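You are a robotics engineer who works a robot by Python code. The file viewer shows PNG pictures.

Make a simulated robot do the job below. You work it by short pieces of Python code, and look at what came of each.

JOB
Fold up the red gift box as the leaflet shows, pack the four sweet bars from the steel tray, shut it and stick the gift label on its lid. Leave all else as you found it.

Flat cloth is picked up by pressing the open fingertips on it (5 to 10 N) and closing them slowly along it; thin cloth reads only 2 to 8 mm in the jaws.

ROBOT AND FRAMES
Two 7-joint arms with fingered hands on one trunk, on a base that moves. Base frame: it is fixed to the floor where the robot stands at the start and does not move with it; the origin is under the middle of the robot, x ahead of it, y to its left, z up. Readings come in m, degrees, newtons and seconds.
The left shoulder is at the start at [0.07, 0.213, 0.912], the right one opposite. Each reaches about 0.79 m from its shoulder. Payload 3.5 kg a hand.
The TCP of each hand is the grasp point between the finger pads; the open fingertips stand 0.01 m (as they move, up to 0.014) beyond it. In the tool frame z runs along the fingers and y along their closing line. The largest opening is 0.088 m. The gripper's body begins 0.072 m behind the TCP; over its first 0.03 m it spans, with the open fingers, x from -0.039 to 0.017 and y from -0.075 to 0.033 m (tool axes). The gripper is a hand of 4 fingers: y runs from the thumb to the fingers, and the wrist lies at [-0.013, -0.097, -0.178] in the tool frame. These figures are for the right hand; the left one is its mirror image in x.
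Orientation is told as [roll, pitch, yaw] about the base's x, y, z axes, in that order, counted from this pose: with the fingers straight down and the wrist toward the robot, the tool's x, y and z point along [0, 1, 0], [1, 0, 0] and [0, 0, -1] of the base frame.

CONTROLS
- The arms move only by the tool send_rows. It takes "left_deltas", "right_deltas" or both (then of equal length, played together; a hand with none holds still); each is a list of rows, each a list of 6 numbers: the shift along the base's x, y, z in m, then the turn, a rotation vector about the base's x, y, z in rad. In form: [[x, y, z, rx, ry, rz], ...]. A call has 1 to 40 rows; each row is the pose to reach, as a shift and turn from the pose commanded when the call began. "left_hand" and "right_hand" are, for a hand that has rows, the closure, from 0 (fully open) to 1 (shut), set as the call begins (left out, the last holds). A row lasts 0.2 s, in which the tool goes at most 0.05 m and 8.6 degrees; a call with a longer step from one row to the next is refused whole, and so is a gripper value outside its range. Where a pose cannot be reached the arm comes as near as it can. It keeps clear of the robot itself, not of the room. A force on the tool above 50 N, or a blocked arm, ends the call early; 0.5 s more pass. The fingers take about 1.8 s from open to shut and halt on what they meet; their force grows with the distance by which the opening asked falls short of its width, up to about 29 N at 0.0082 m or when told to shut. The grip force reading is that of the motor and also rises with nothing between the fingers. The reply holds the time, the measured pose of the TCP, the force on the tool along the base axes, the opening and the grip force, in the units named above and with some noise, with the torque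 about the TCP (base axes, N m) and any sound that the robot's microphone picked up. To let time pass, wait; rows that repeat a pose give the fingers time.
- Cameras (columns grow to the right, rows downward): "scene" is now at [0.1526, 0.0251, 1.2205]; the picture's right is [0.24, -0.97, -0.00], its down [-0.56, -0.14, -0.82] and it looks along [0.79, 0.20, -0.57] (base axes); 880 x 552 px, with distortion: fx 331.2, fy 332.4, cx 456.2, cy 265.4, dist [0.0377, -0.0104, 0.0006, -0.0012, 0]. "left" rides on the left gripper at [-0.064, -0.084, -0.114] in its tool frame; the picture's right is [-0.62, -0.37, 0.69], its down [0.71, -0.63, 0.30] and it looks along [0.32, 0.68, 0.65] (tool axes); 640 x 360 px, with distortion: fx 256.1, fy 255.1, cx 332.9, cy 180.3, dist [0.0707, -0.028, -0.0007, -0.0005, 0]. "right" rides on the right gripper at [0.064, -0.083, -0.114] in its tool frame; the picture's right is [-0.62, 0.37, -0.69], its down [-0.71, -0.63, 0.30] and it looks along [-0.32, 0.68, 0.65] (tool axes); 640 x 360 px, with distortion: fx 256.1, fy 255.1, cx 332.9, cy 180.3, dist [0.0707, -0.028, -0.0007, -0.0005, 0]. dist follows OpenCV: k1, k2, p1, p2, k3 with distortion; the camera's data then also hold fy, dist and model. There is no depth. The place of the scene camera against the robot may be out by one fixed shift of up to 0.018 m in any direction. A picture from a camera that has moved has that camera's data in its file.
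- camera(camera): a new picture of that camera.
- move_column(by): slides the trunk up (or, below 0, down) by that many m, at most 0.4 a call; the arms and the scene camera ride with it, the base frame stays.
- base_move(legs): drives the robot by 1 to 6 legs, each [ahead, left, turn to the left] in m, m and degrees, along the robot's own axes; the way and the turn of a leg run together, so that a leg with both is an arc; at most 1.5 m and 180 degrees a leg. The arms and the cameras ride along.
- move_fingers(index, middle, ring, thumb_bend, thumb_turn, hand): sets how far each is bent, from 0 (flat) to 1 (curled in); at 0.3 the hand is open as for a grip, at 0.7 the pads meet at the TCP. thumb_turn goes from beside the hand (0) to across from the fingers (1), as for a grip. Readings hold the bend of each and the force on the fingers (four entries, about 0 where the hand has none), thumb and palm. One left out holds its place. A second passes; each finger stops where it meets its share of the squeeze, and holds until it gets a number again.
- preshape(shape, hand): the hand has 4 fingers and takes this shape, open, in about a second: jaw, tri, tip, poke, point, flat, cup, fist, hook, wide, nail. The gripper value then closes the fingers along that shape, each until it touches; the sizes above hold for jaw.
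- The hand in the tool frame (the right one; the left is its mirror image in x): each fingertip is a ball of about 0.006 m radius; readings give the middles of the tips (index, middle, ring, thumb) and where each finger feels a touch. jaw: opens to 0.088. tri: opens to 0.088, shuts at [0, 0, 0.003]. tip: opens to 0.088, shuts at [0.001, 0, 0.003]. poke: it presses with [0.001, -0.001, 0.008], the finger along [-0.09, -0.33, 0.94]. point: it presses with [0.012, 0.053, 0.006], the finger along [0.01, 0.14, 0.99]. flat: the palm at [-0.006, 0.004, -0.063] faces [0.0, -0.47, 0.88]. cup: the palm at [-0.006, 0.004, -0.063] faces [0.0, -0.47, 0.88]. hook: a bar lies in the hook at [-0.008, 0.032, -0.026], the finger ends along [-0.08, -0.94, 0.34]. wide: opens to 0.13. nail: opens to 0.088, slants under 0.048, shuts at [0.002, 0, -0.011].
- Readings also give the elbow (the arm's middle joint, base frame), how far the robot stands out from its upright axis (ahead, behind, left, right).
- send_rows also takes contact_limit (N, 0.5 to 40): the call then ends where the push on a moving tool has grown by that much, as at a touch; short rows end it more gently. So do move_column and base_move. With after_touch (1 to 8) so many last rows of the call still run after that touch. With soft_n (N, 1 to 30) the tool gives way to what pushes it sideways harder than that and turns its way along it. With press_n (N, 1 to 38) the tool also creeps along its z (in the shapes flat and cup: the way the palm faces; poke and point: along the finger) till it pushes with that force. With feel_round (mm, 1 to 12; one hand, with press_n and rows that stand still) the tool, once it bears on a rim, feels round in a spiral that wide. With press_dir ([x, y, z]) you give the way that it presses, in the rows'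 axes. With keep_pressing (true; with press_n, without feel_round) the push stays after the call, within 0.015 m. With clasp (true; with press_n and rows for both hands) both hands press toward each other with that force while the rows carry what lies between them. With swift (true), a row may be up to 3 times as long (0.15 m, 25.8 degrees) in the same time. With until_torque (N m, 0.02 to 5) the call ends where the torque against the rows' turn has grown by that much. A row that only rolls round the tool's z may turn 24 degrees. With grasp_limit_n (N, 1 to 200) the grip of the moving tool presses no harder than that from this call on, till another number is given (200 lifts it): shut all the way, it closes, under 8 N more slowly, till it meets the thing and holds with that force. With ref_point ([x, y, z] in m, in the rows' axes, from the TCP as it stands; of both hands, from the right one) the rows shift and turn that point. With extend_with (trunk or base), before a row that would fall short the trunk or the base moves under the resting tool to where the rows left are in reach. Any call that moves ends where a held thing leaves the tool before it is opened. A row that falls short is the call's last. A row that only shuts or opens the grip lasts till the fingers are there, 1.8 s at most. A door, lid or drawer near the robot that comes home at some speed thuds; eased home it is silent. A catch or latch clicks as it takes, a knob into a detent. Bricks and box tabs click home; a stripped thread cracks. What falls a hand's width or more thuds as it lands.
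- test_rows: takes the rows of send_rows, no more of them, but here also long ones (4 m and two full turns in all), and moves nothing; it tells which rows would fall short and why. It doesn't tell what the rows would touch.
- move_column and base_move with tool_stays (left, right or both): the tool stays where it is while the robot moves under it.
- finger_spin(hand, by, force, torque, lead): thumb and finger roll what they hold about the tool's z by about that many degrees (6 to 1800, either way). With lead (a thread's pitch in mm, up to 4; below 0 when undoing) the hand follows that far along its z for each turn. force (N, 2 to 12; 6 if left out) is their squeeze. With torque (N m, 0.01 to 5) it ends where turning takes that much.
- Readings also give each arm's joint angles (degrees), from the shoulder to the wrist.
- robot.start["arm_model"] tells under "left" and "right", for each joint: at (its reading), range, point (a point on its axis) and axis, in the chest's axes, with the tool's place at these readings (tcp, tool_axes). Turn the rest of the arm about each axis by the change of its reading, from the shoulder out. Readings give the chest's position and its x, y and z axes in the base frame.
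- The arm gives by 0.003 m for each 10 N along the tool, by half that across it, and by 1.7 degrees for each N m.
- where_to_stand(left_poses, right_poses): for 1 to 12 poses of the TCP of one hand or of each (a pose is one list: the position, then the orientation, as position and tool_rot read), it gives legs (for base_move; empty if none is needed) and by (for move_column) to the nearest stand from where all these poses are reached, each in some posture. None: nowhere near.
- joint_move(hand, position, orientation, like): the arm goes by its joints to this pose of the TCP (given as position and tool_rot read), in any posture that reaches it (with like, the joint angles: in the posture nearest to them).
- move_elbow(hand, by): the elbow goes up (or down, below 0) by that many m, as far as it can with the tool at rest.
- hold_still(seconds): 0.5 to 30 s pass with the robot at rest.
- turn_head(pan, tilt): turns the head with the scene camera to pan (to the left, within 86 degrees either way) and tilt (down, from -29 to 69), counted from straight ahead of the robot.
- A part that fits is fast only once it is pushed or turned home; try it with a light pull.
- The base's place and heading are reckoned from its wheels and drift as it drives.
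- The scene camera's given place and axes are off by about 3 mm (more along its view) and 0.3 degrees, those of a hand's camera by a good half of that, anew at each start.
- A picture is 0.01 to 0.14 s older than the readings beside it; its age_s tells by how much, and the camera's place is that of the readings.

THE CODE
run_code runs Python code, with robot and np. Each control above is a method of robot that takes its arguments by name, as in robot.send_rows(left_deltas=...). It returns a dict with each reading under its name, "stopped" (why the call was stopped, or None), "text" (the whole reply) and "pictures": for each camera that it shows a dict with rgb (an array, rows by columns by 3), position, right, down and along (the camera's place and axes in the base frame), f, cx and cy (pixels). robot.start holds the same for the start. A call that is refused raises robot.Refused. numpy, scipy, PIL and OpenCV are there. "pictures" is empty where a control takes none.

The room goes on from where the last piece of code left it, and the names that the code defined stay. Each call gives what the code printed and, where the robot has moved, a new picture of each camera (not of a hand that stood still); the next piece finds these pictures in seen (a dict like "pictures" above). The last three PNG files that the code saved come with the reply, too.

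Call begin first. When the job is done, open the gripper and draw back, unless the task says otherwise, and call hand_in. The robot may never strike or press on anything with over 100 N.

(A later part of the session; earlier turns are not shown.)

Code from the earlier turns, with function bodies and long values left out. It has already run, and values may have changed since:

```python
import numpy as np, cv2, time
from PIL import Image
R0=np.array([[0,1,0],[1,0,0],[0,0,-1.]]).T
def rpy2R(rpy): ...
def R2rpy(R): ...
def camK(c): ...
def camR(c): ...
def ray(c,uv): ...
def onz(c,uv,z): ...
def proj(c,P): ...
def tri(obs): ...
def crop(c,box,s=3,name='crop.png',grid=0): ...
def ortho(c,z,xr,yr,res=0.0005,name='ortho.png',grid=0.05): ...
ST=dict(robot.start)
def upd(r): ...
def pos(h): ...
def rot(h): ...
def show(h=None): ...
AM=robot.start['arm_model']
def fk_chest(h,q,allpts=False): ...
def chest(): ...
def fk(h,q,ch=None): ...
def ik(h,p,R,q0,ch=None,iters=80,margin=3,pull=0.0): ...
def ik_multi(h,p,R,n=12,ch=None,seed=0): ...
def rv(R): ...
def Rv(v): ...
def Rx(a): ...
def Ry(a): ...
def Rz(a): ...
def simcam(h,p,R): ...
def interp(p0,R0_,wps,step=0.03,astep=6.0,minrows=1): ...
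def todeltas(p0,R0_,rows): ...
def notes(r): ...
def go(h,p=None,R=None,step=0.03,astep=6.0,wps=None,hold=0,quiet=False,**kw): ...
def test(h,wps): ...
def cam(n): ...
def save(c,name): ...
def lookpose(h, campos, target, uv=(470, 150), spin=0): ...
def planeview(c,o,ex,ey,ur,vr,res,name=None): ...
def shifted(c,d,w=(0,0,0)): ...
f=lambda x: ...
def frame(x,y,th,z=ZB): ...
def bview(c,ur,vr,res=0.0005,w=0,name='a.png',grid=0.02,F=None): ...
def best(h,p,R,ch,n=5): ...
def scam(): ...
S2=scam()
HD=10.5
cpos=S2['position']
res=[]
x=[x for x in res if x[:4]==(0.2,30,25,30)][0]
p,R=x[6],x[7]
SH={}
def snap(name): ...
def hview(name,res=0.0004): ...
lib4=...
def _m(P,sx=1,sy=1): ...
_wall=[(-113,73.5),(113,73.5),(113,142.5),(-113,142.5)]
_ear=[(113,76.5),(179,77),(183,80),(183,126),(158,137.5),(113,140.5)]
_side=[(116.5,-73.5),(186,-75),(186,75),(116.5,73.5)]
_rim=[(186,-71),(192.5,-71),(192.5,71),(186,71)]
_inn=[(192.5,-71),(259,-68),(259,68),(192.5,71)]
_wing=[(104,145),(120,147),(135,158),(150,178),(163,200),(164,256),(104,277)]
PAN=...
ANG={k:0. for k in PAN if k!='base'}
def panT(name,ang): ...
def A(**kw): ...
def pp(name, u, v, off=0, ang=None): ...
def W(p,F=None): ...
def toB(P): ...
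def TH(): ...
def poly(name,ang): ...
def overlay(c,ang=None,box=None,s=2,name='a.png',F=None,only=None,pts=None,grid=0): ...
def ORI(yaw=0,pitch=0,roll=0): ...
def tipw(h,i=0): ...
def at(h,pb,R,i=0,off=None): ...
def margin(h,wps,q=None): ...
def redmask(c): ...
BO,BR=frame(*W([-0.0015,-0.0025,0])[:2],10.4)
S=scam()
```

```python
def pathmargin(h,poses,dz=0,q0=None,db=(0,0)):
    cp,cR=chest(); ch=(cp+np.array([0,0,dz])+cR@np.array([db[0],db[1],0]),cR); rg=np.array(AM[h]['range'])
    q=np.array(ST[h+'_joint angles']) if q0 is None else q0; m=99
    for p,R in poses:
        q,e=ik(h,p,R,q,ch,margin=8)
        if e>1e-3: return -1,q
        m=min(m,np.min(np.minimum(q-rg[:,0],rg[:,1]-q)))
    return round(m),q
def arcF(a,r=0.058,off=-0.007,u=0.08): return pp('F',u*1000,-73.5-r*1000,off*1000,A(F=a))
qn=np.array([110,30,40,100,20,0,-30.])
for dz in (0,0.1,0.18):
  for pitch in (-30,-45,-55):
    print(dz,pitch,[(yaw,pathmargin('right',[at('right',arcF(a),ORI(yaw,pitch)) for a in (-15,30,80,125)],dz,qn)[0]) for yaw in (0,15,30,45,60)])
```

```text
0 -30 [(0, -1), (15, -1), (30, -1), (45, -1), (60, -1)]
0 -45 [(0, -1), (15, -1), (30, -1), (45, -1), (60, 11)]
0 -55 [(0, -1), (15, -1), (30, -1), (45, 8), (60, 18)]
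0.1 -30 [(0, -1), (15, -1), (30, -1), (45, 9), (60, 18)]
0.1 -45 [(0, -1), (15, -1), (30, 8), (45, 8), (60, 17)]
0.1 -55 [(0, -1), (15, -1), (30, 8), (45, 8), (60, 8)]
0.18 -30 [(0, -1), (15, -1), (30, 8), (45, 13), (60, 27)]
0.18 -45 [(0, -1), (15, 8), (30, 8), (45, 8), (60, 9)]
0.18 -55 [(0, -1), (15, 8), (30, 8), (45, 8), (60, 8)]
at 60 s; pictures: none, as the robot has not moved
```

```python
for db,dz in ((-0.08,0),(-0.08,0.08),(-0.14,0),(-0.14,0.08)):
  for pitch in (-30,-45,-55):
    print(db,dz,pitch,[(yaw,pathmargin('right',[at('right',arcF(a),ORI(yaw,pitch)) for a in (-15,30,80,125)],dz,qn,(db,0))[0]) for yaw in (0,15,30,45,60)])
  print(' left',[(yaw,pathmargin('left',[at('left',[-0.04,0.03,0],ORI(yaw,0))],dz,qn,(db,0))[0]) for yaw in (0,-30,-60,-90)])
```

```text
-0.08 0 -30 [(0, -1), (15, -1), (30, -1), (45, -1), (60, 16)]
-0.08 0 -45 [(0, -1), (15, -1), (30, -1), (45, 14), (60, 24)]
-0.08 0 -55 [(0, -1), (15, -1), (30, 8), (45, 9), (60, 20)]
 left [(0, 27), (-30, 36), (-60, 38), (-90, 33)]
-0.08 0.08 -30 [(0, -1), (15, 8), (30, 10), (45, 18), (60, 27)]
-0.08 0.08 -45 [(0, -1), (15, 8), (30, 8), (45, 12), (60, 23)]
-0.08 0.08 -55 [(0, -1), (15, 8), (30, 8), (45, 8), (60, 10)]
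 left [(0, 26), (-30, 34), (-60, 36), (-90, 31)]
-0.14 0 -30 [(0, 8), (15, -1), (30, 9), (45, 17), (60, 29)]
-0.14 0 -45 [(0, -1), (15, 8), (30, 9), (45, 25), (60, 35)]
-0.14 0 -55 [(0, -1), (15, 8), (30, 8), (45, 13), (60, 20)]
 left [(0, 23), (-30, 31), (-60, 31), (-90, 9)]
-0.14 0.08 -30 [(0, 18), (15, 8), (30, 22), (45, 29), (60, 40)]
-0.14 0.08 -45 [(0, -1), (15, 8), (30, 8), (45, 17), (60, 24)]
-0.14 0.08 -55 [(0, -1), (15, 8), (30, 8), (45, 8), (60, 11)]
 left [(0, 21), (-30, 29), (-60, 29), (-90, -1)]
at 60 s; pictures: none, as the robot has not moved
```

```python
r=go('right',W([0.16,-0.02,0.20]),ORI(55,-10)); show('right')
upd(robot.preshape(shape='nail',hand='right'))
for g in (0.55,0.75,0.95):
    go('right',hold=3,right_hand=g); print(g,ST['right_fingertips'],ST['right_bend'])
go('right',hold=3,right_hand=0.7);print(ST['right_fingertips'],ST['right_bend'])
r=upd(robot.move_fingers(index=0.1,middle=0.1,ring=0.1,hand='right')); print(ST['right_fingertips'],ST['right_bend'],ST['right_shape'])
for db,dz in ((0,0),(0,0.08),(0,0.15),(-0.06,0.08)):
  for pitch in (0,-15):
    print(db,dz,pitch,[(yaw,pathmargin('right',[at('right',arcF(a),ORI(yaw,pitch),3) for a in (-15,30,80,125)],dz,qn,(db,0))[0]) for yaw in (0,15,30,45,60)])
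  print(' left',[(yaw,pathmargin('left',[at('left',[-0.04,0.03,0],ORI(yaw,0))],dz,qn,(db,0))[0]) for yaw in (0,-30,-60,-90)])
```

```text
right [ 0.7056 -0.1591  0.9632] [0.2, -10.1, 65.8] F [0.7, -0.1, -0.6] w 0.081 J [143.7, 61.8, 59.1, 119.9, 42.7, -22.6, -71.0] ff [0.2, 0.1, 0.0, 0.1, 0.1, 0.0]
0.55 [[0.0015, 0.0261, -0.0098], [-0.0078, -0.0034, -0.0389], [-0.021, -0.0057, -0.0455], [0.0012, -0.0262, -0.0123]] [0.6, 0.93, 0.95, 0.39, 1.0]
0.75 [[0.0026, 0.0172, -0.0113], [-0.0076, -0.0024, -0.0388], [-0.021, -0.0057, -0.0455], [0.0024, -0.0185, -0.012]] [0.71, 0.93, 0.95, 0.5, 1.0]
0.95 [[0.0031, 0.0079, -0.0093], [-0.0076, -0.0024, -0.0388], [-0.0209, -0.0062, -0.0474], [0.0021, -0.0089, -0.012]] [0.74, 0.93, 0.95, 0.5, 1.0]
[[0.0009, 0.0196, -0.0103], [-0.0076, -0.0024, -0.0388], [-0.0209, -0.0062, -0.0474], [0.0017, -0.0209, -0.0119]] [0.68, 0.93, 0.95, 0.5, 1.0]
[[0.0067, 0.0468, -0.0053], [-0.0076, 0.0132, -0.0117], [-0.0227, 0.0078, -0.0199], [0.0017, -0.0209, -0.0119]] [0.37, 0.73, 0.76, 0.42, 1.0] fingers
0 0 0 [(0, -1), (15, -1), (30, -1), (45, -1), (60, -1)]
0 0 -15 [(0, -1), (15, -1), (30, -1), (45, -1), (60, -1)]
 left [(0, 29), (-30, 32), (-60, 40), (-90, 41)]
0 0.08 0 [(0, 8), (15, -1), (30, -1), (45, 8), (60, 11)]
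0 0.08 -15 [(0, -1), (15, -1), (30, -1), (45, -1), (60, 9)]
 left [(0, 27), (-30, 38), (-60, 42), (-90, 38)]
0 0.15 0 [(0, 8), (15, 16), (30, 16), (45, 17), (60, 20)]
0 0.15 -15 [(0, 15), (15, 13), (30, 14), (45, 16), (60, 20)]
 left [(0, 26), (-30, 36), (-60, 39), (-90, 35)]
-0.06 0.08 0 [(0, 19), (15, 17), (30, 18), (45, 20), (60, 23)]
-0.06 0.08 -15 [(0, 8), (15, 12), (30, 13), (45, 16), (60, 21)]
 left [(0, 27), (-30, 36), (-60, 38), (-90, 33)]
at 71 s; pictures: scene, right
```

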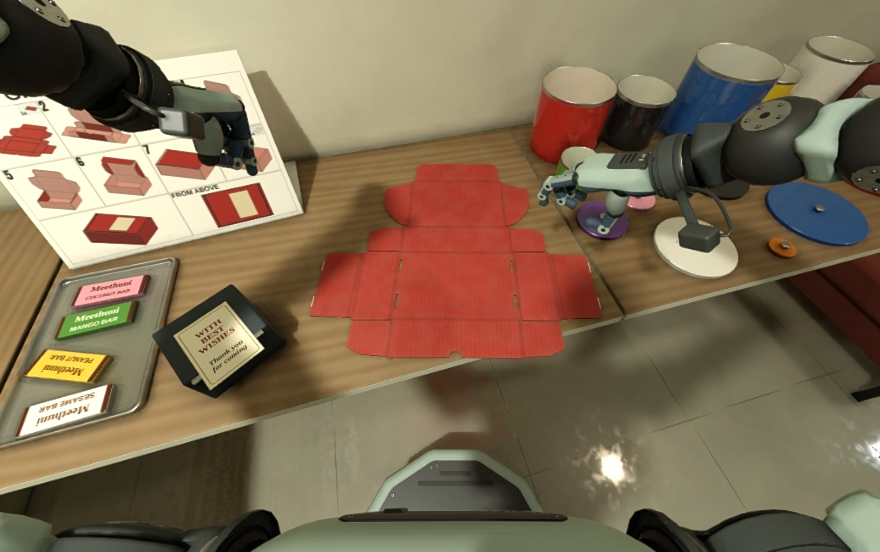

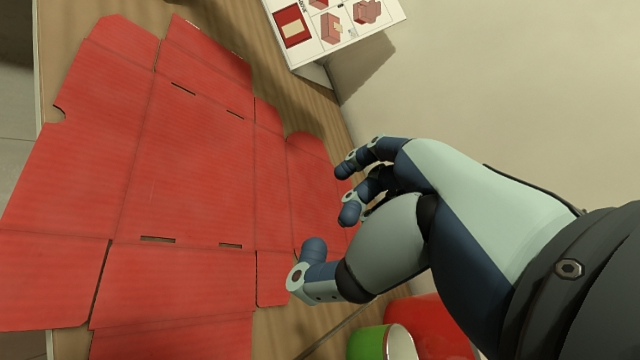

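```python
r=upd(robot.move_fingers(index=0.0,middle=0.0,ring=0.0,hand='right')); r=upd(robot.hold_still(seconds=1)); print(ST['right_fingertips'],ST['right_bend'])
r=go('left',W([-0.10,0.03,0.12]),ORI(-60,0)); show('left')
r=upd(robot.move_column(by=0.14)); print(notes(r))
r=upd(robot.turn_head(pan=0,tilt=60))
r=go('left',*at('left',[-0.045,0.02,0.03],ORI(-60,0))); show('left')
r=go('right',*at('right',[0.085,-0.165,0.05],ORI(15,0),3)); show('right')
print(ST['right_fingertips'],ST['left_fingertips'])
S=scam(); overlay(S,box=(280,140,640,400),s=3,pts=[tipw('right',3),tipw('left',0)]);
```

```text
[[0.0103, 0.0812, -0.0212], [-0.0095, 0.0789, -0.0091], [-0.0254, 0.0698, -0.0126], [0.0017, -0.0209, -0.0119]] [0.0, 0.09, 0.13, 0.45, 1.0]
left [0.7083 0.1029 0.8828] [0.3, -0.1, -49.6] F [-0.8, -0.4, -0.2] w 0.0001 J [132.0, 37.7, 51.6, 106.7, 31.0, -20.2, -71.1] ff [0.0, 0.1, 0.0, 0.0, 0.1, 0.1]
[]
left [0.7075 0.051  0.795 ] [-0.5, 0.0, -49.6] F [0.1, 0.8, 0.8] w 0.0001 J [100.3, 25.5, 44.7, 99.2, 11.8, 3.6, -79.2] ff [0.1, 0.0, 0.0, 0.1, 0.1, 0.1]
right ['right hand out of reach, approached as far as the arm can: row 6 (row 6: joint 4 at its end (1 is at the shoulder); short by 0.006 m and 1.0 degrees)']
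right [ 0.6412 -0.1329  0.9563] [0.8, -5.4, 45.9] F [-1.2, 0.0, 0.3] w 0.0865 J [126.9, 54.8, 56.1, 144.5, 43.5, 22.0, -43.3] ff [0.1, 0.1, 0.0, 0.1, 0.0, 0.1]
[[0.0103, 0.0812, -0.0212], [-0.0098, 0.0892, -0.0177], [-0.0282, 0.0813, -0.0198], [0.0017, -0.0209, -0.0119]] [[-0.002, 0.0002, 0.0018], [0.007, -0.003, -0.0398], [0.0212, -0.0064, -0.0457], [-0.0047, -0.0021, -0.0342]]
at 83 s; pictures: scene, right, left, a.png
```

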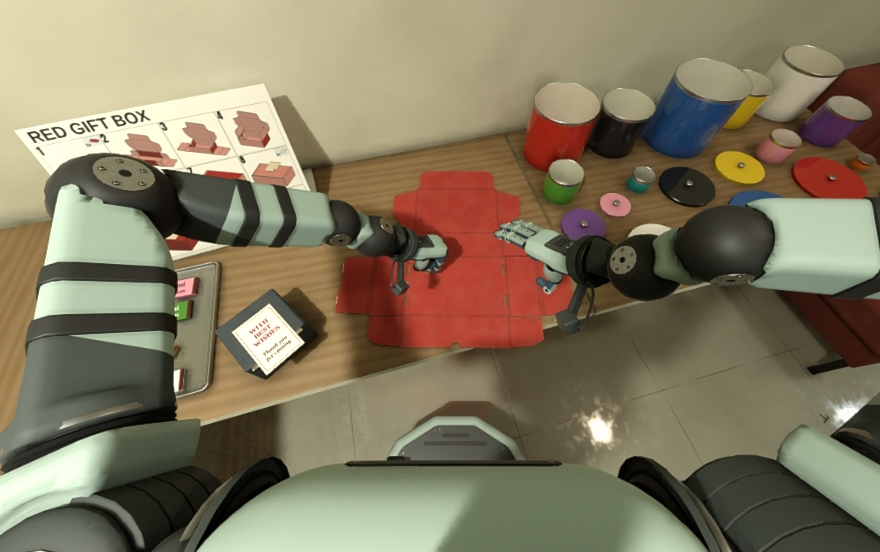

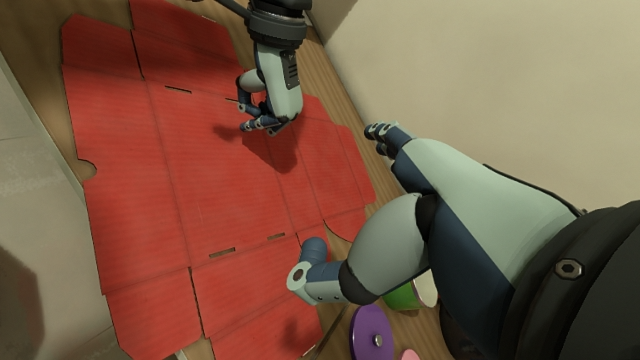

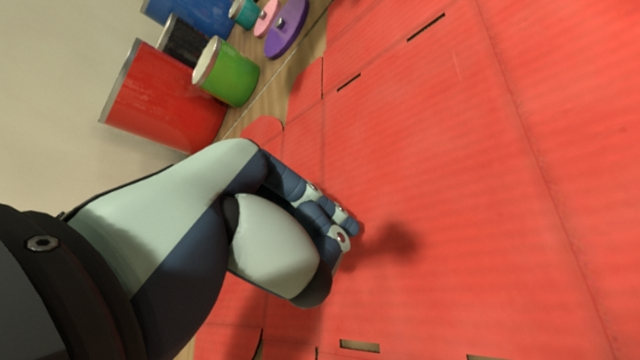

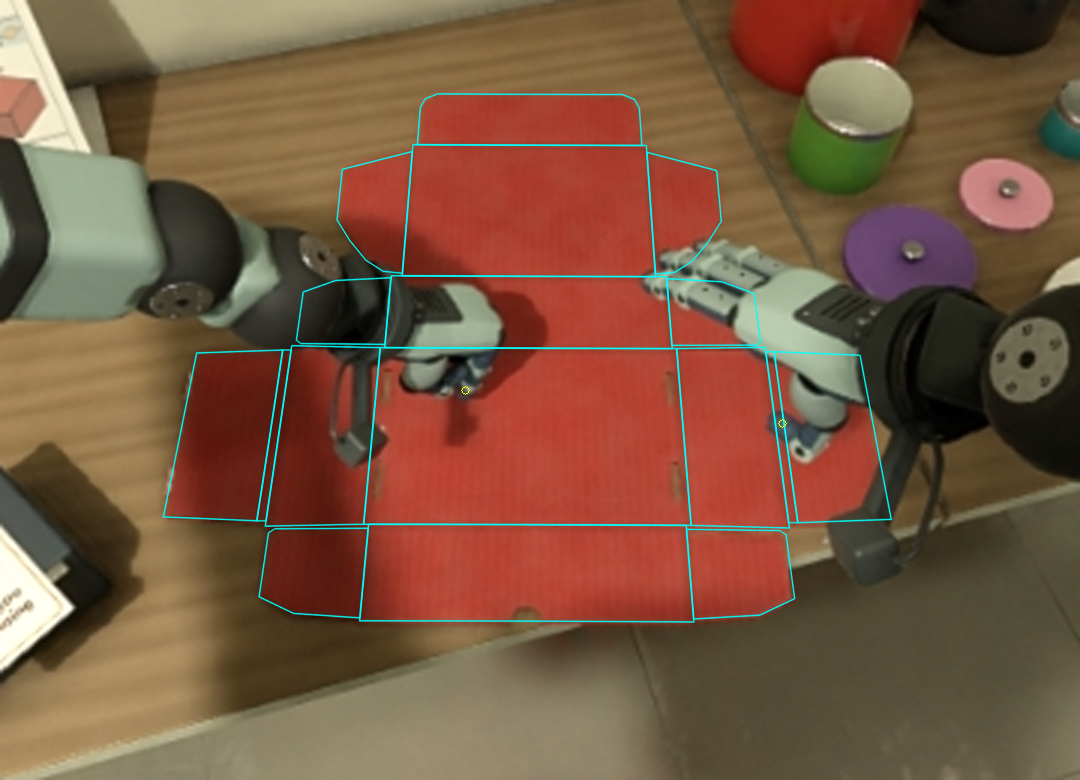

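```python
for pitch in (-15,-22):
    print(pitch,[(yaw,pathmargin('right',[at('right',arcF(a),ORI(yaw,pitch),3) for a in (-15,30,80,125)],0,qn)[0]) for yaw in (0,15,30,45,60)])
r=go('left',*at('left',[-0.05,0.02,0.009],ORI(-60,0)))
r=go('left',hold=4,press_n=8,keep_pressing=True); show('left'); print(toB(tipw('left')),ST.get('left_touch'))
Rh=ORI(30,-18)
wps=[at('right',[0.16,-0.06,0.05],ORI(40,-12),3),at('right',[0.10,-0.165,0.02],Rh,3)]
print(margin('right',wps)); test('right',wps)
```

```text
-15 [(0, 13), (15, 11), (30, 13), (45, 15), (60, 18)]
-22 [(0, 12), (15, 8), (30, 8), (45, 16), (60, 20)]
left [0.7076 0.0583 0.7712] [0.2, -0.3, -49.6] F [1.0, -1.1, 10.1] w 0.0001 J [96.7, 25.7, 44.5, 96.6, 10.1, 4.4, -82.3] ff [9.1, 0.0, 0.0, 0.0, 0.0, 0.1]
[-0.0538  0.0184  0.0069] [[-0.0035, 0.002, 0.0097], None, None, None]
([3, 7, 13, 19, 15, 11, 9, 7], array([  51.,   49.,   50.,  137.,  -65.,   47., -151.]))
every row is in reach
right fingertips at the last pose, as now bent (base frame): [[0.619, -0.057, 0.823], [0.638, -0.066, 0.822], [0.644, -0.085, 0.823], [0.553, -0.124, 0.784]]
at 85 s; pictures: scene, left
```

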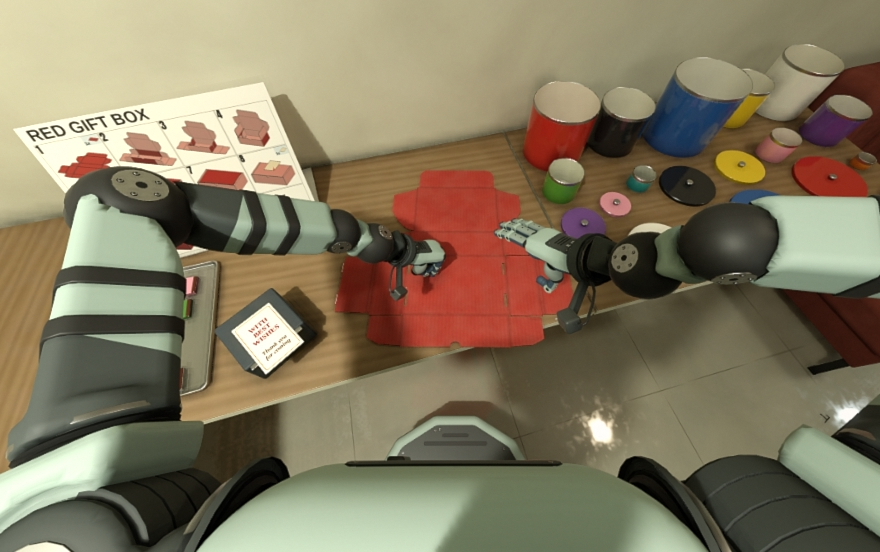

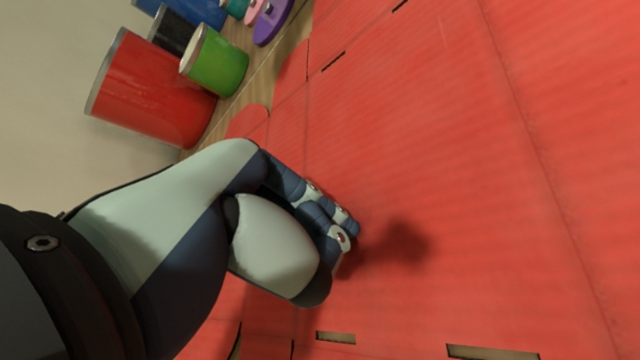

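```python
def go(h,p=None,R=None,step=0.025,astep=6.0,wps=None,hold=3,quiet=False,**kw):
    if wps is None: wps=[(pos(h) if p is None else p,R)]
    rows=interp(pos(h),rot(h),wps,step,astep); rows+= [rows[-1]]*hold
    r=None
    while rows:
        n_=40 if len(rows)<=40 else 37
        ch=rows[:n_]; rows=rows[n_:]
        if rows: ch=ch+[ch[-1]]*3
        r=upd(robot.send_rows(**{h+'_deltas':todeltas(pos(h),rot(h),ch)},**kw))
        n=notes(r)
        if n and not quiet: print(h,n)
        if r['stopped'] or any('out of reach' in l for l in n): break
    return r
def st(h,i=0):
    print(h,'tip',np.round(toB(tipw(h,i))*1000,1),'F',np.round(np.array(ST[h+'_ft_force'])@BR,1),'ff',ST[h+'_finger forces'],'touch',ST.get(h+'_touch') if (h+'_touch') in ST['text'] else None,'J',np.round(ST[h+'_joint angles']).astype(int))
r=go('right',wps=wps); st('right',3)
r=go('right',*at('right',[0.10,-0.163,-0.012],Rh,3),step=0.008); st('right',3); st('left')
c=cam('right'); overlay(c,s=2,pts=[tipw('right',3)]);
```

```text
right tip [  98.4 -164.5   20.6] F [-0.2 -0.2 -0.5] ff [0.1, 0.0, 0.0, 0.1, 0.0, 0.0] touch None J [  50   48   50  136  -66   47 -152]
right tip [ 100.5 -164.1  -11.7] F [-0.5 -0.7  0. ] ff [0.0, 0.1, 0.1, 0.1, 0.0, 0.0] touch None J [  50   47   48  129  -62   44 -144]
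left tip [-51.3  19.7   6.6] F [ 0.3 -1.8 10.4] ff [9.3, 0.0, 0.1, 0.0, 0.0, 0.1] touch [[-0.0048, 0.0035, 0.0093], None, None, None] J [ 96  26  44  96  10   4 -82]
at 91 s; pictures: scene, right, a.png
```

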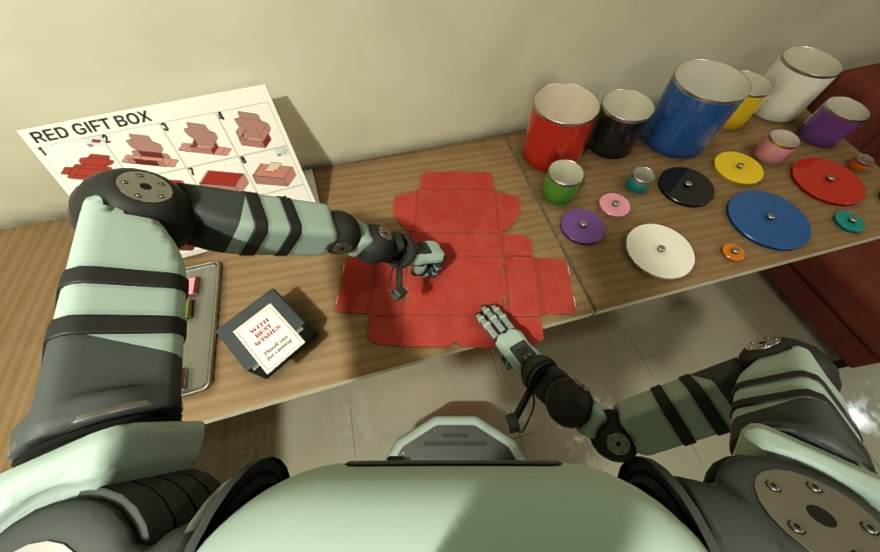

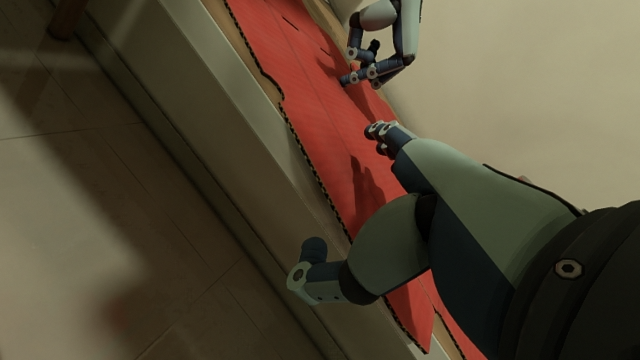

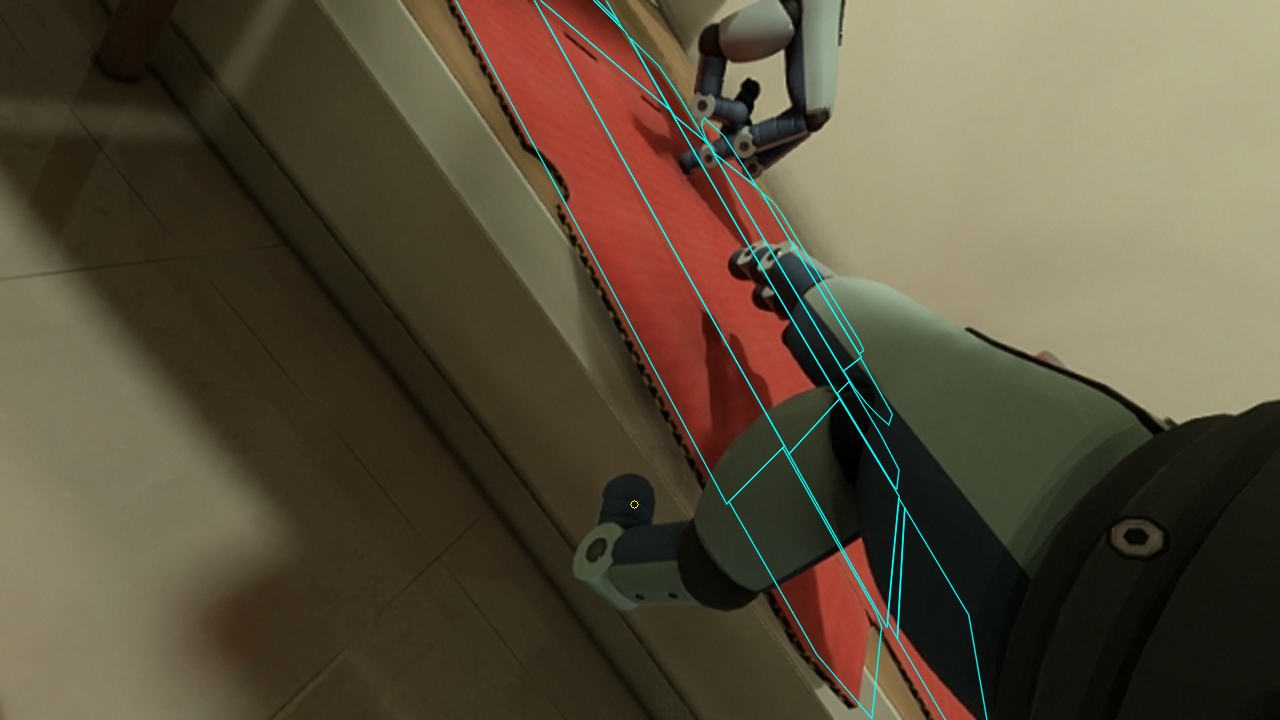

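```python
r=go('right',*at('right',[0.097,-0.134,-0.012],Rh,3),step=0.006); st('right',3)
for a0,a1 in ((0,20),(20,40),(40,60)):
    r=go('right',wps=[at('right',arcF(a,0.059,-0.0075,0.095),Rh,3) for a in np.arange(a0,a1+1,5)],step=0.006); st('right',3)
st('left')
c=cam('right'); overlay(c,A(F=60),s=2,pts=[tipw('right',3)]);
```

```text
right tip [  95.8 -134.   -11. ] F [ 0.5 -1.7 -1. ] ff [0.0, 0.0, 0.1, 0.0, 1.6, 0.1] touch [None, None, None, [-0.0052, -0.0321, -0.025]] J [  56   46   49  125  -53   45 -134]
right tip [  97.3 -130.9    8.7] F [ 0.1 -0.1 -3.3] ff [0.0, 0.1, 0.0, 0.0, 3.4, 0.0] touch [None, None, None, [0.0011, -0.019, -0.0148]] J [  58   48   50  130  -52   48 -135]
right tip [  95.5 -124.6   33.3] F [ 1.3 -3.6 -2.5] ff [0.0, 0.0, 0.0, 0.0, 4.1, 0.1] touch [None, None, None, [0.0008, -0.0223, -0.014]] J [  63   50   51  134  -47   52 -132]
right tip [  95.6 -110.7   46. ] F [ 2.6 -3.  -3.2] ff [0.0, 0.1, 0.1, 0.0, 5.1, 0.0] touch [None, None, None, [-0.0002, -0.0221, -0.0143]] J [  70   51   51  134  -36   52 -121]
left tip [-55.8  17.8  16.8] F [-1.3  3.7  9.6] ff [9.7, 0.0, 0.0, 0.0, 0.0, 0.0] touch [[-0.0066, -0.0064, 0.0061], None, None, None] J [ 97  25  45  96  11   4 -82]
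at 99 s; pictures: scene, right, left, a.png
```

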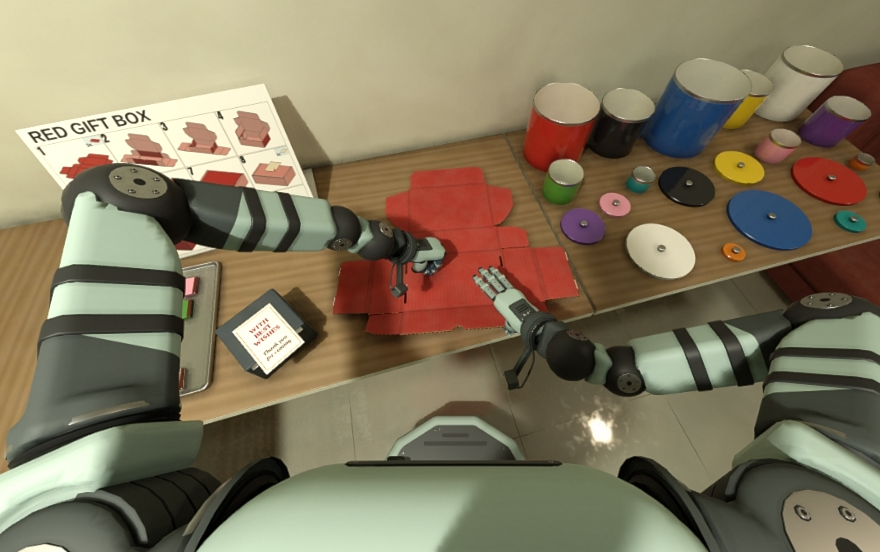

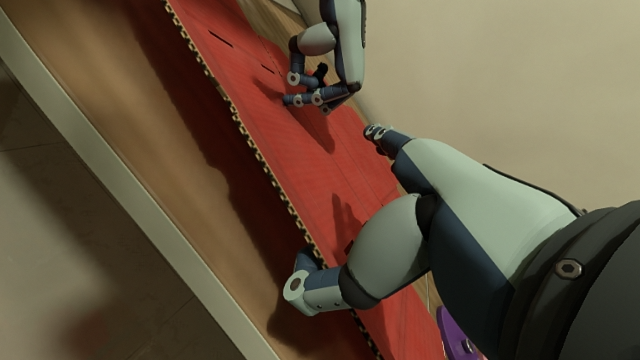

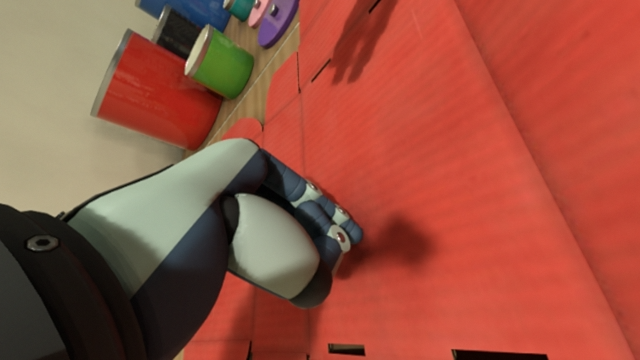

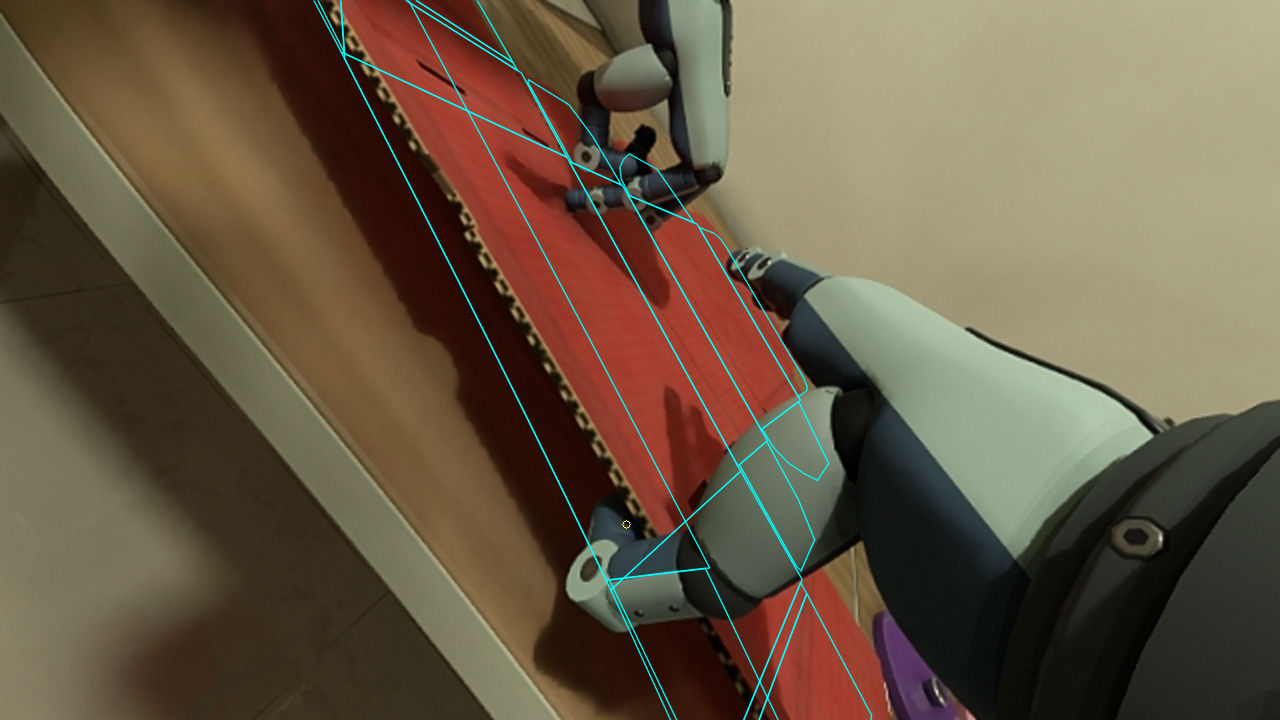

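```python
r=go('right',wps=[at('right',[0.095,-0.122,0.030],Rh,3),at('right',[0.095,-0.13,0.012],Rh,3)],step=0.004); st('right',3); st('left')
r=go('right',wps=[at('right',[0.10,-0.165,0.008],Rh,3)],step=0.006); st('right',3); st('left')
r=go('left',pos('left')+[0,0,0.06]); 
c=cam('right'); S=scam(); overlay(S,box=(280,140,640,400),s=3,grid=20);
```

```text
right tip [  94.6 -124.8   12.8] F [ 0.9  0.4 -2.8] ff [0.0, 0.0, 0.0, 0.0, 2.4, 0.0] touch [None, None, None, [0.0008, -0.0184, -0.0156]] J [  60   48   50  130  -50   49 -134]
left tip [-58.2  16.2   8.6] F [ 0.4 -0.6  7.2] ff [7.8, 0.1, 0.1, 0.0, 0.0, 0.0] touch [[-0.0051, -0.0048, 0.0068], None, None, None] J [ 97  26  44  96  10   4 -82]
right tip [  97.4 -166.    10.9] F [ 0.1 -0.4  0.1] ff [0.0, 0.0, 0.0, 0.1, 0.0, 0.0] touch None J [  49   47   49  134  -68   46 -153]
left tip [-55.9  17.5   7. ] F [1.5 0.8 7.6] ff [7.2, 0.0, 0.1, 0.0, 0.0, 0.1] touch [[-0.0068, -0.0053, 0.0063], None, None, None] J [ 96  26  44  96   9   4 -82]
at 105 s; pictures: scene, right, left, a.png
```

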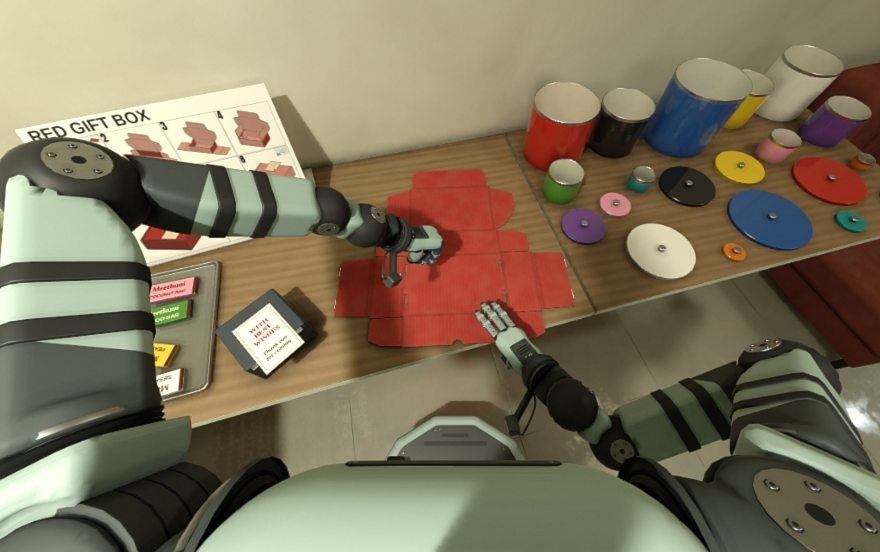

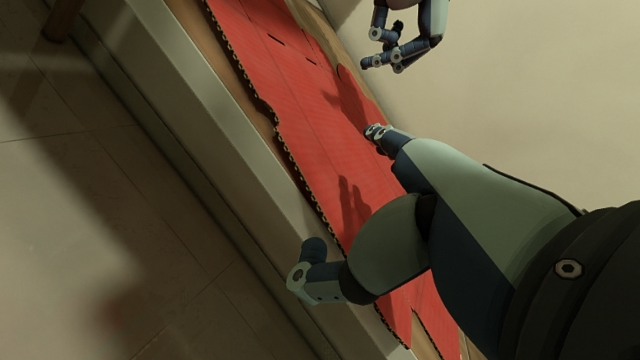

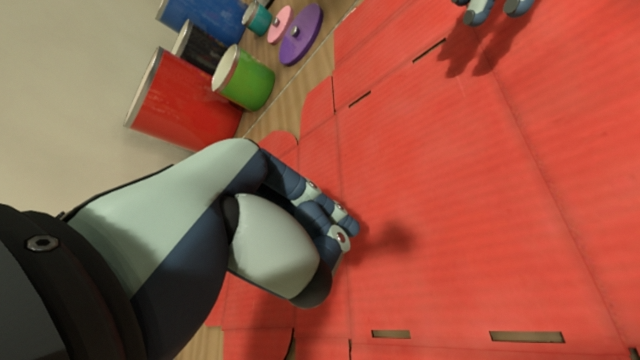

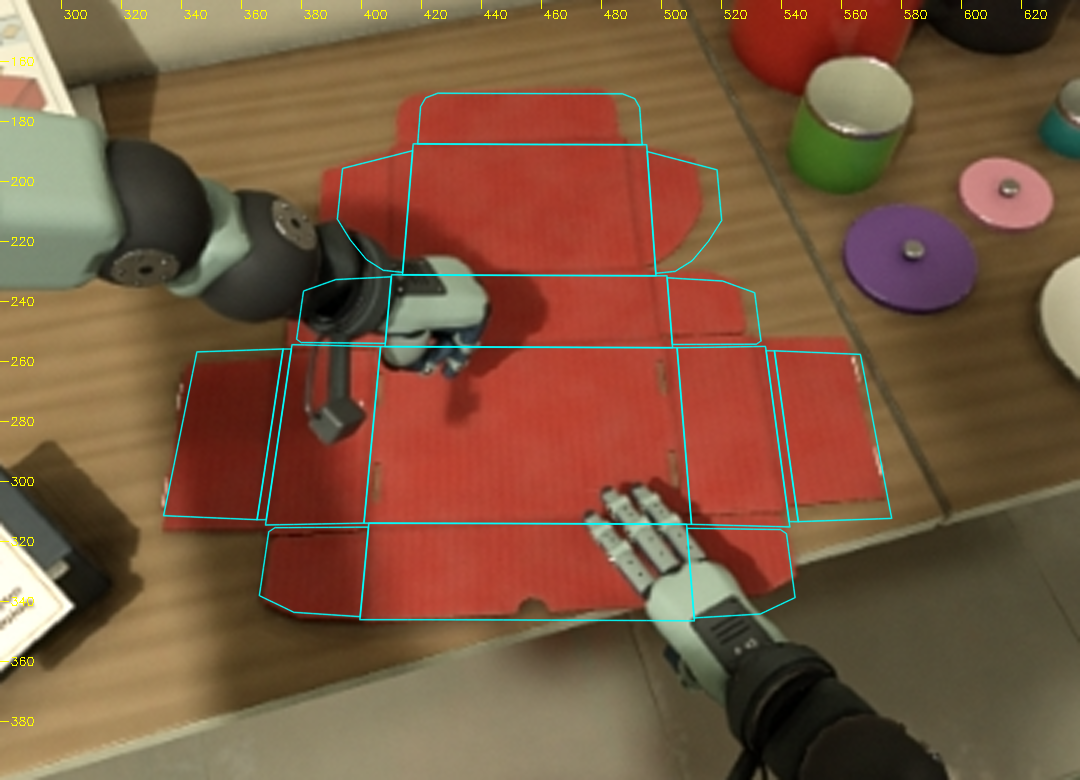

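```python
lib5=r'''
from scipy.optimize import minimize, least_squares
def classes(c):
    im=cv2.GaussianBlur(c['rgb'].astype('f4'),(0,0),0.6); r,g,b=im[...,0]+2,im[...,1]+2,im[...,2]+2
    ratio=r/g
    red=np.clip((ratio-1.55)/0.7,0,1)*(r>22)
    wood=(ratio>1.12)&(g/b>1.18)&(r>25)
    known=(wood|(red>0.05))
    return red,known
def silh(c,ang,F,ss=3,roi=None):
    h,w=c['rgb'].shape[:2]; x0,y0,x1,y1=roi or (0,0,w,h)
    m=np.zeros(((y1-y0)*ss,(x1-x0)*ss),'u1'); Rc=camR(c); k1,k2,p1,p2,_=c['dist']
    for k in PAN:
        P=poly(k,ang); P=np.vstack([P,P[:1]]); t=np.linspace(0,1,5)[:-1,None,None]
        Q=(P[:-1]*(1-t)+P[1:]*t).transpose(1,0,2).reshape(-1,3)
        Q=(W(Q,F)-c['position'])@Rc; Q[:,2]=np.maximum(Q[:,2],0.01)
        x=Q[:,0]/Q[:,2]; y=Q[:,1]/Q[:,2]; r2=np.minimum(x*x+y*y,2.6); f=1+k1*r2+k2*r2*r2
        uv=np.c_[(x*f+2*p1*x*y*(r2<2.5)+p2*(r2+2*x*x)*(r2<2.5))*c['f']+c['cx'],(y*f+p1*(r2+2*y*y)*(r2<2.5)+2*p2*x*y*(r2<2.5))*c['fy']+c['cy']]
        uv=np.clip((uv-[x0,y0]+0.5)*ss-0.5,-30000,30000)
        cv2.fillPoly(m,[(uv*16).astype('i4')],255,cv2.LINE_8,4)
    return cv2.resize(m,(x1-x0,y1-y0),interpolation=cv2.INTER_AREA).astype('f4')/255
def fit(cams,free=(),pose=True,apply=True,init=None,pad=22):
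    global BO,BR
    a0=A(**(init or {})); th0=TH(); O0=BO.copy(); D=[]
    for c in cams:
        m=silh(c,a0,(BO,BR),1); near=cv2.dilate((m>0).astype('u1'),np.ones((2*pad+1,2*pad+1),'u1'))>0
        ys,xs=np.where(near); roi=(xs.min(),ys.min(),xs.max()+1,ys.max()+1)
        red,known=classes(c); sl=(slice(roi[1],roi[3]),slice(roi[0],roi[2]))
        D.append((c,roi,red[sl],(known&near)[sl].astype('f4')))
    def un(x):
        x=list(x); a=dict(a0)
        F=frame(O0[0]+x[0]/1000,O0[1]+x[1]/1000,th0+x[2]/4,O0[2]) if pose else (BO,BR)
        for k,v in zip(free,x[3:] if pose else x): a[k]=a0[k]+v
        return a,F
    def res(x,sg):
        a,F=un(x); out=[]
        for c,roi,red,kn in D:
            d=(silh(c,a,F,3,roi)-red)*kn
            out.append((cv2.GaussianBlur(d,(0,0),sg)[::2,::2]).ravel())
        return np.concatenate(out)
    x=np.zeros(len(free)+(3 if pose else 0))
    for sg,n in ((5,5),(2,4),(1,3)):
        for it in range(n):
            r0=res(x,sg); J=np.array([(res(x+e*1.0,sg)-res(x-e*1.0,sg))/2 for e in np.eye(len(x))]).T
            dx=-np.linalg.solve(J.T@J+0.02*np.eye(len(x)),J.T@r0); dx*=min(1,10/max(1e-9,np.abs(dx).max())); x=x+dx
            if np.abs(dx).max()<0.15: break
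    a,F=un(x)
    print('fit: shift(box mm)',np.round((F[0]-BO)@BR*1000,1)[:2],'turn',round(x[2]/4,2) if pose else 0,{k:round(a[k],1) for k in free},'cost',round(float((res(x,1)**2).sum()),1))
    if apply:
        BO,BR=F; ANG.update(a)
    return a,F
def fitpts(obs,free=(),pose=False,apply=True,init=None):
    # obs: (cam, pixel, panel, u, v)
    global BO,BR
    a0=A(**(init or {})); th0=TH(); O0=BO.copy()
    def un(x):
        x=list(x); a=dict(a0)
        F=frame(O0[0]+x[0]/1000,O0[1]+x[1]/1000,th0+x[2]/4,O0[2]) if pose else (BO,BR)
        for k,v in zip(free,x[3:] if pose else x): a[k]=a0[k]+v
        return a,F
    def res(x):
        a,F=un(x); return np.concatenate([proj(c,W(pp(n,u,v,0,a),F))-px for c,px,n,u,v in obs])
    s=least_squares(res,np.zeros(len(free)+(3 if pose else 0))); a,F=un(s.x)
    print('fitpts: shift',np.round((F[0]-BO)@BR*1000,1)[:2],'turn',round(s.x[2]/4,2) if pose else 0,{k:round(a[k],1) for k in free},'res',np.round(s.fun,1))
    if apply:
        BO,BR=F; ANG.update(a)
    return a,F
'''
open('lib5.py','w').write(lib5); exec(lib5)
t0=time.time(); fit([S]); print(time.time()-t0, TH(), BO)
overlay(S,box=(280,140,640,400),s=3,grid=20); overlay(c,s=2,name='b.png'); overlay(cam('left'),s=2,name='c.png');
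```

```text
fit: shift(box mm) [-4.5  3.3] turn 3.01 {} cost 121.6
0.3825411796569824 13.408907398571824 [0.699 0.007 0.763]
at 105 s; pictures: a.png, b.png, c.png
```

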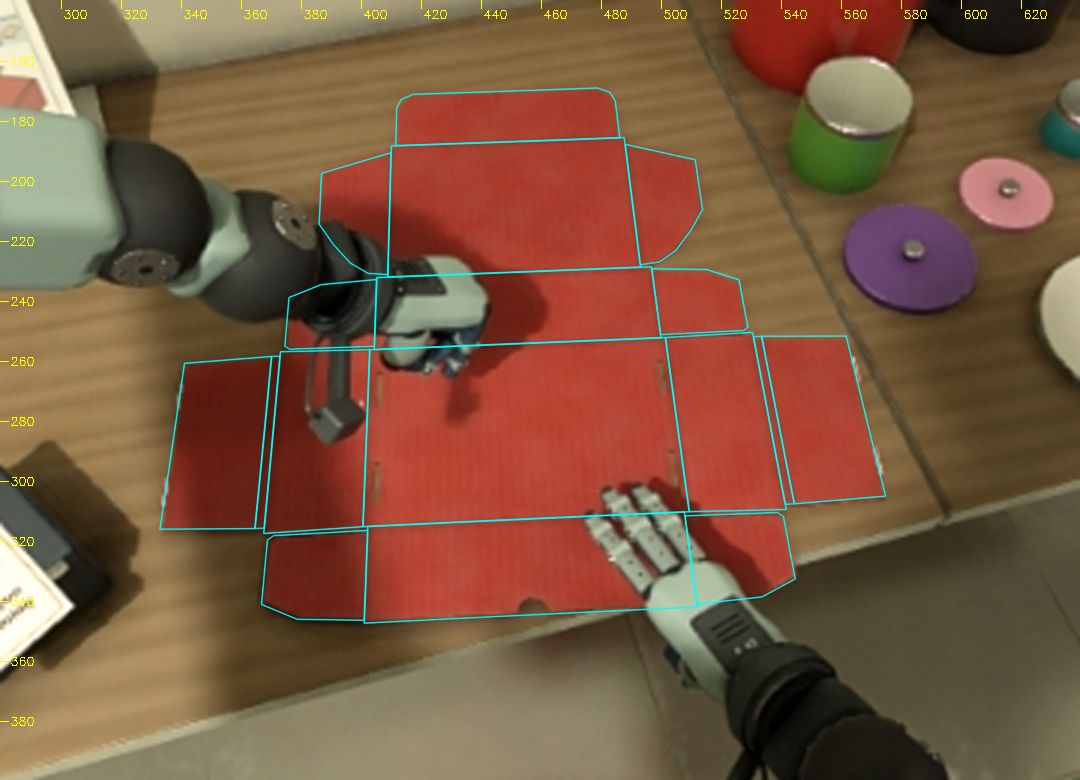

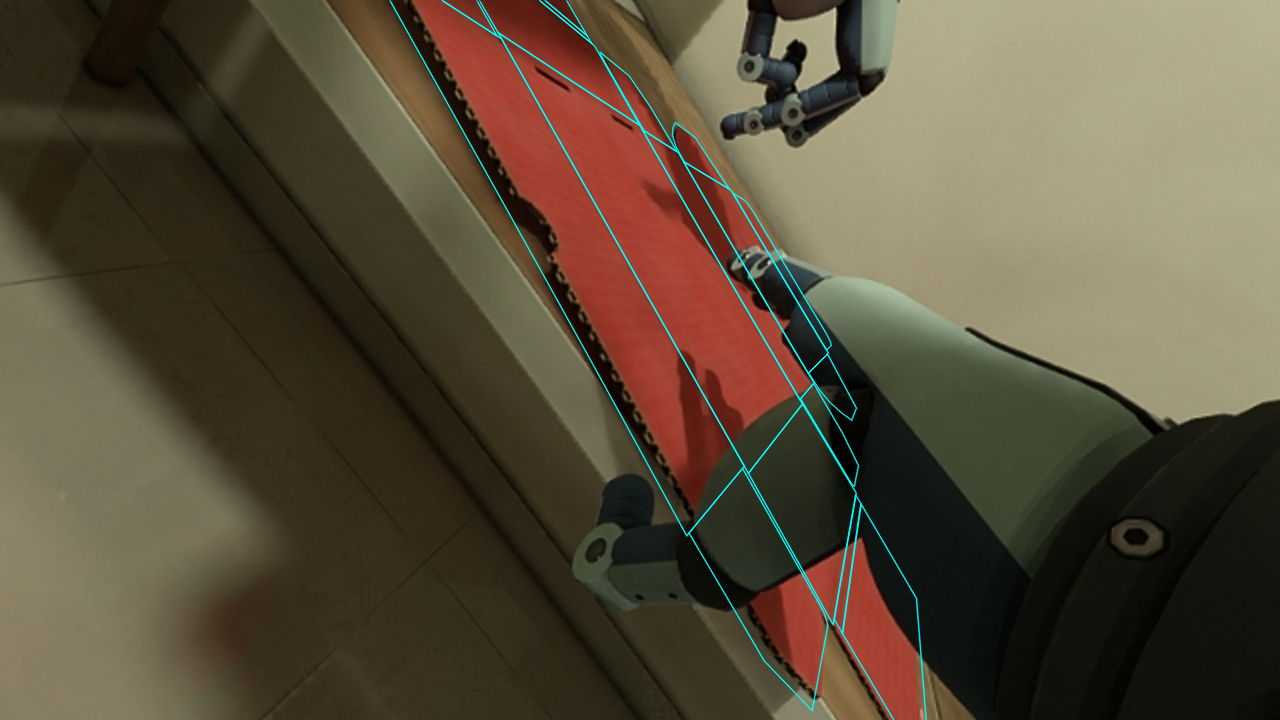

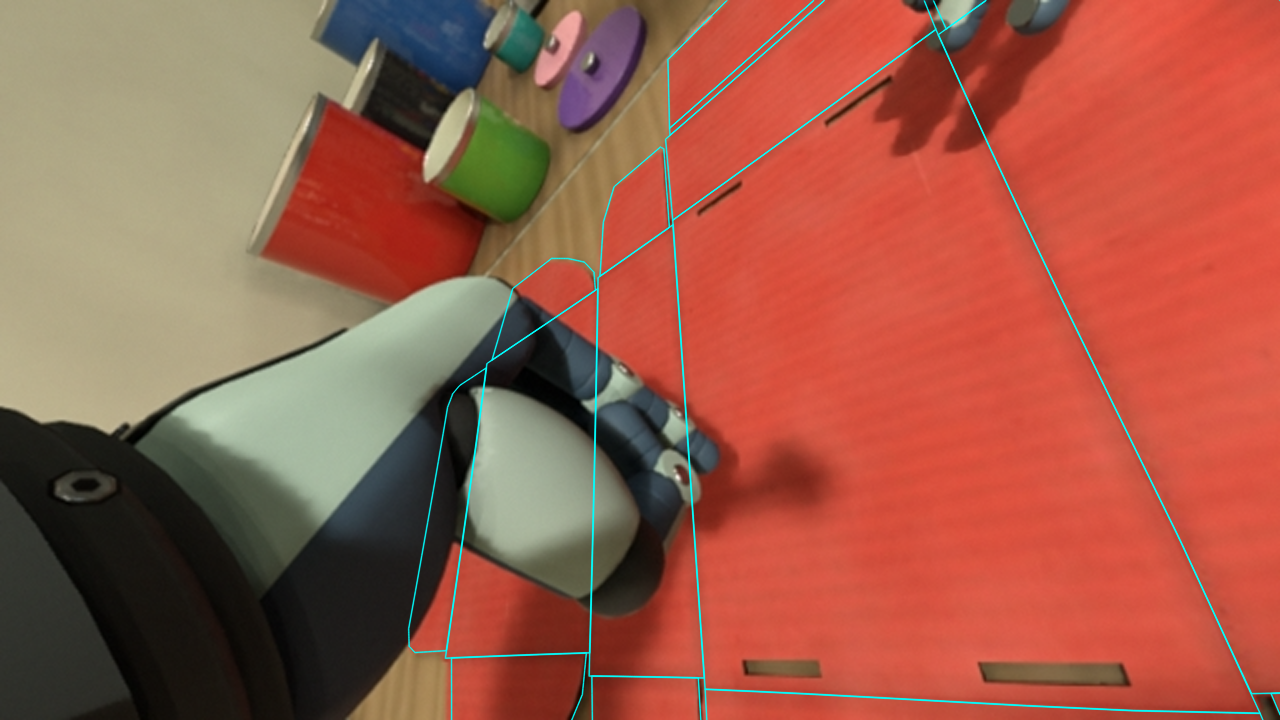

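```python
ANG['F']=5
r=go('right',pos('right')+[-0.005,-0.01,0.03])
upd(robot.move_fingers(index=1.0,middle=1.0,ring=1.0,hand='right')); upd(robot.hold_still(seconds=1.5)); print(ST['right_fingertips'],ST['right_bend'],ST['right_finger forces'])
upd(robot.preshape(shape='jaw',hand='left')); go('left',left_hand=0.45); print(ST['left_fingertips'])
RL=ORI(-90,0)
r=go('left',W([-0.025,-0.025,0.03]),RL)
r=go('left',W([-0.025,-0.025,0.011]),RL)
r=go('left',hold=5,press_n=16,keep_pressing=True); st('left'); print(ST['left_fingertips'])
```

```text
[[0.004, -0.0154, -0.0233], [-0.0083, -0.0179, -0.0265], [-0.0182, -0.0207, -0.0317], [0.0011, -0.0201, -0.0119]] [0.86, 0.88, 0.88, 0.5, 1.0] [0.0, 0.0, 0.0, 0.1, 0.0, 0.1]
[[-0.0049, 0.0291, 0.0033], [0.0096, 0.0296, 0.0027], [0.0227, 0.0317, -0.0005], [-0.0003, -0.0302, 0.0027]]
left tip [  6.1 -27.9   6.3] F [-1.7 -2.  16.7] ff [1.6, 5.0, 0.1, 0.0, 9.5, 0.0] touch [[-0.0079, 0.0322, 0.0103], [0.008, 0.0289, 0.0102], None, [-0.0035, -0.0352, 0.0098]] J [  97   20   42   94    7  -12 -100]
[[-0.0049, 0.0291, 0.0033], [0.0086, 0.0296, 0.0035], [0.0227, 0.0317, -0.0005], [-0.0015, -0.0318, 0.0025]]
at 116 s; pictures: scene, right, left
```

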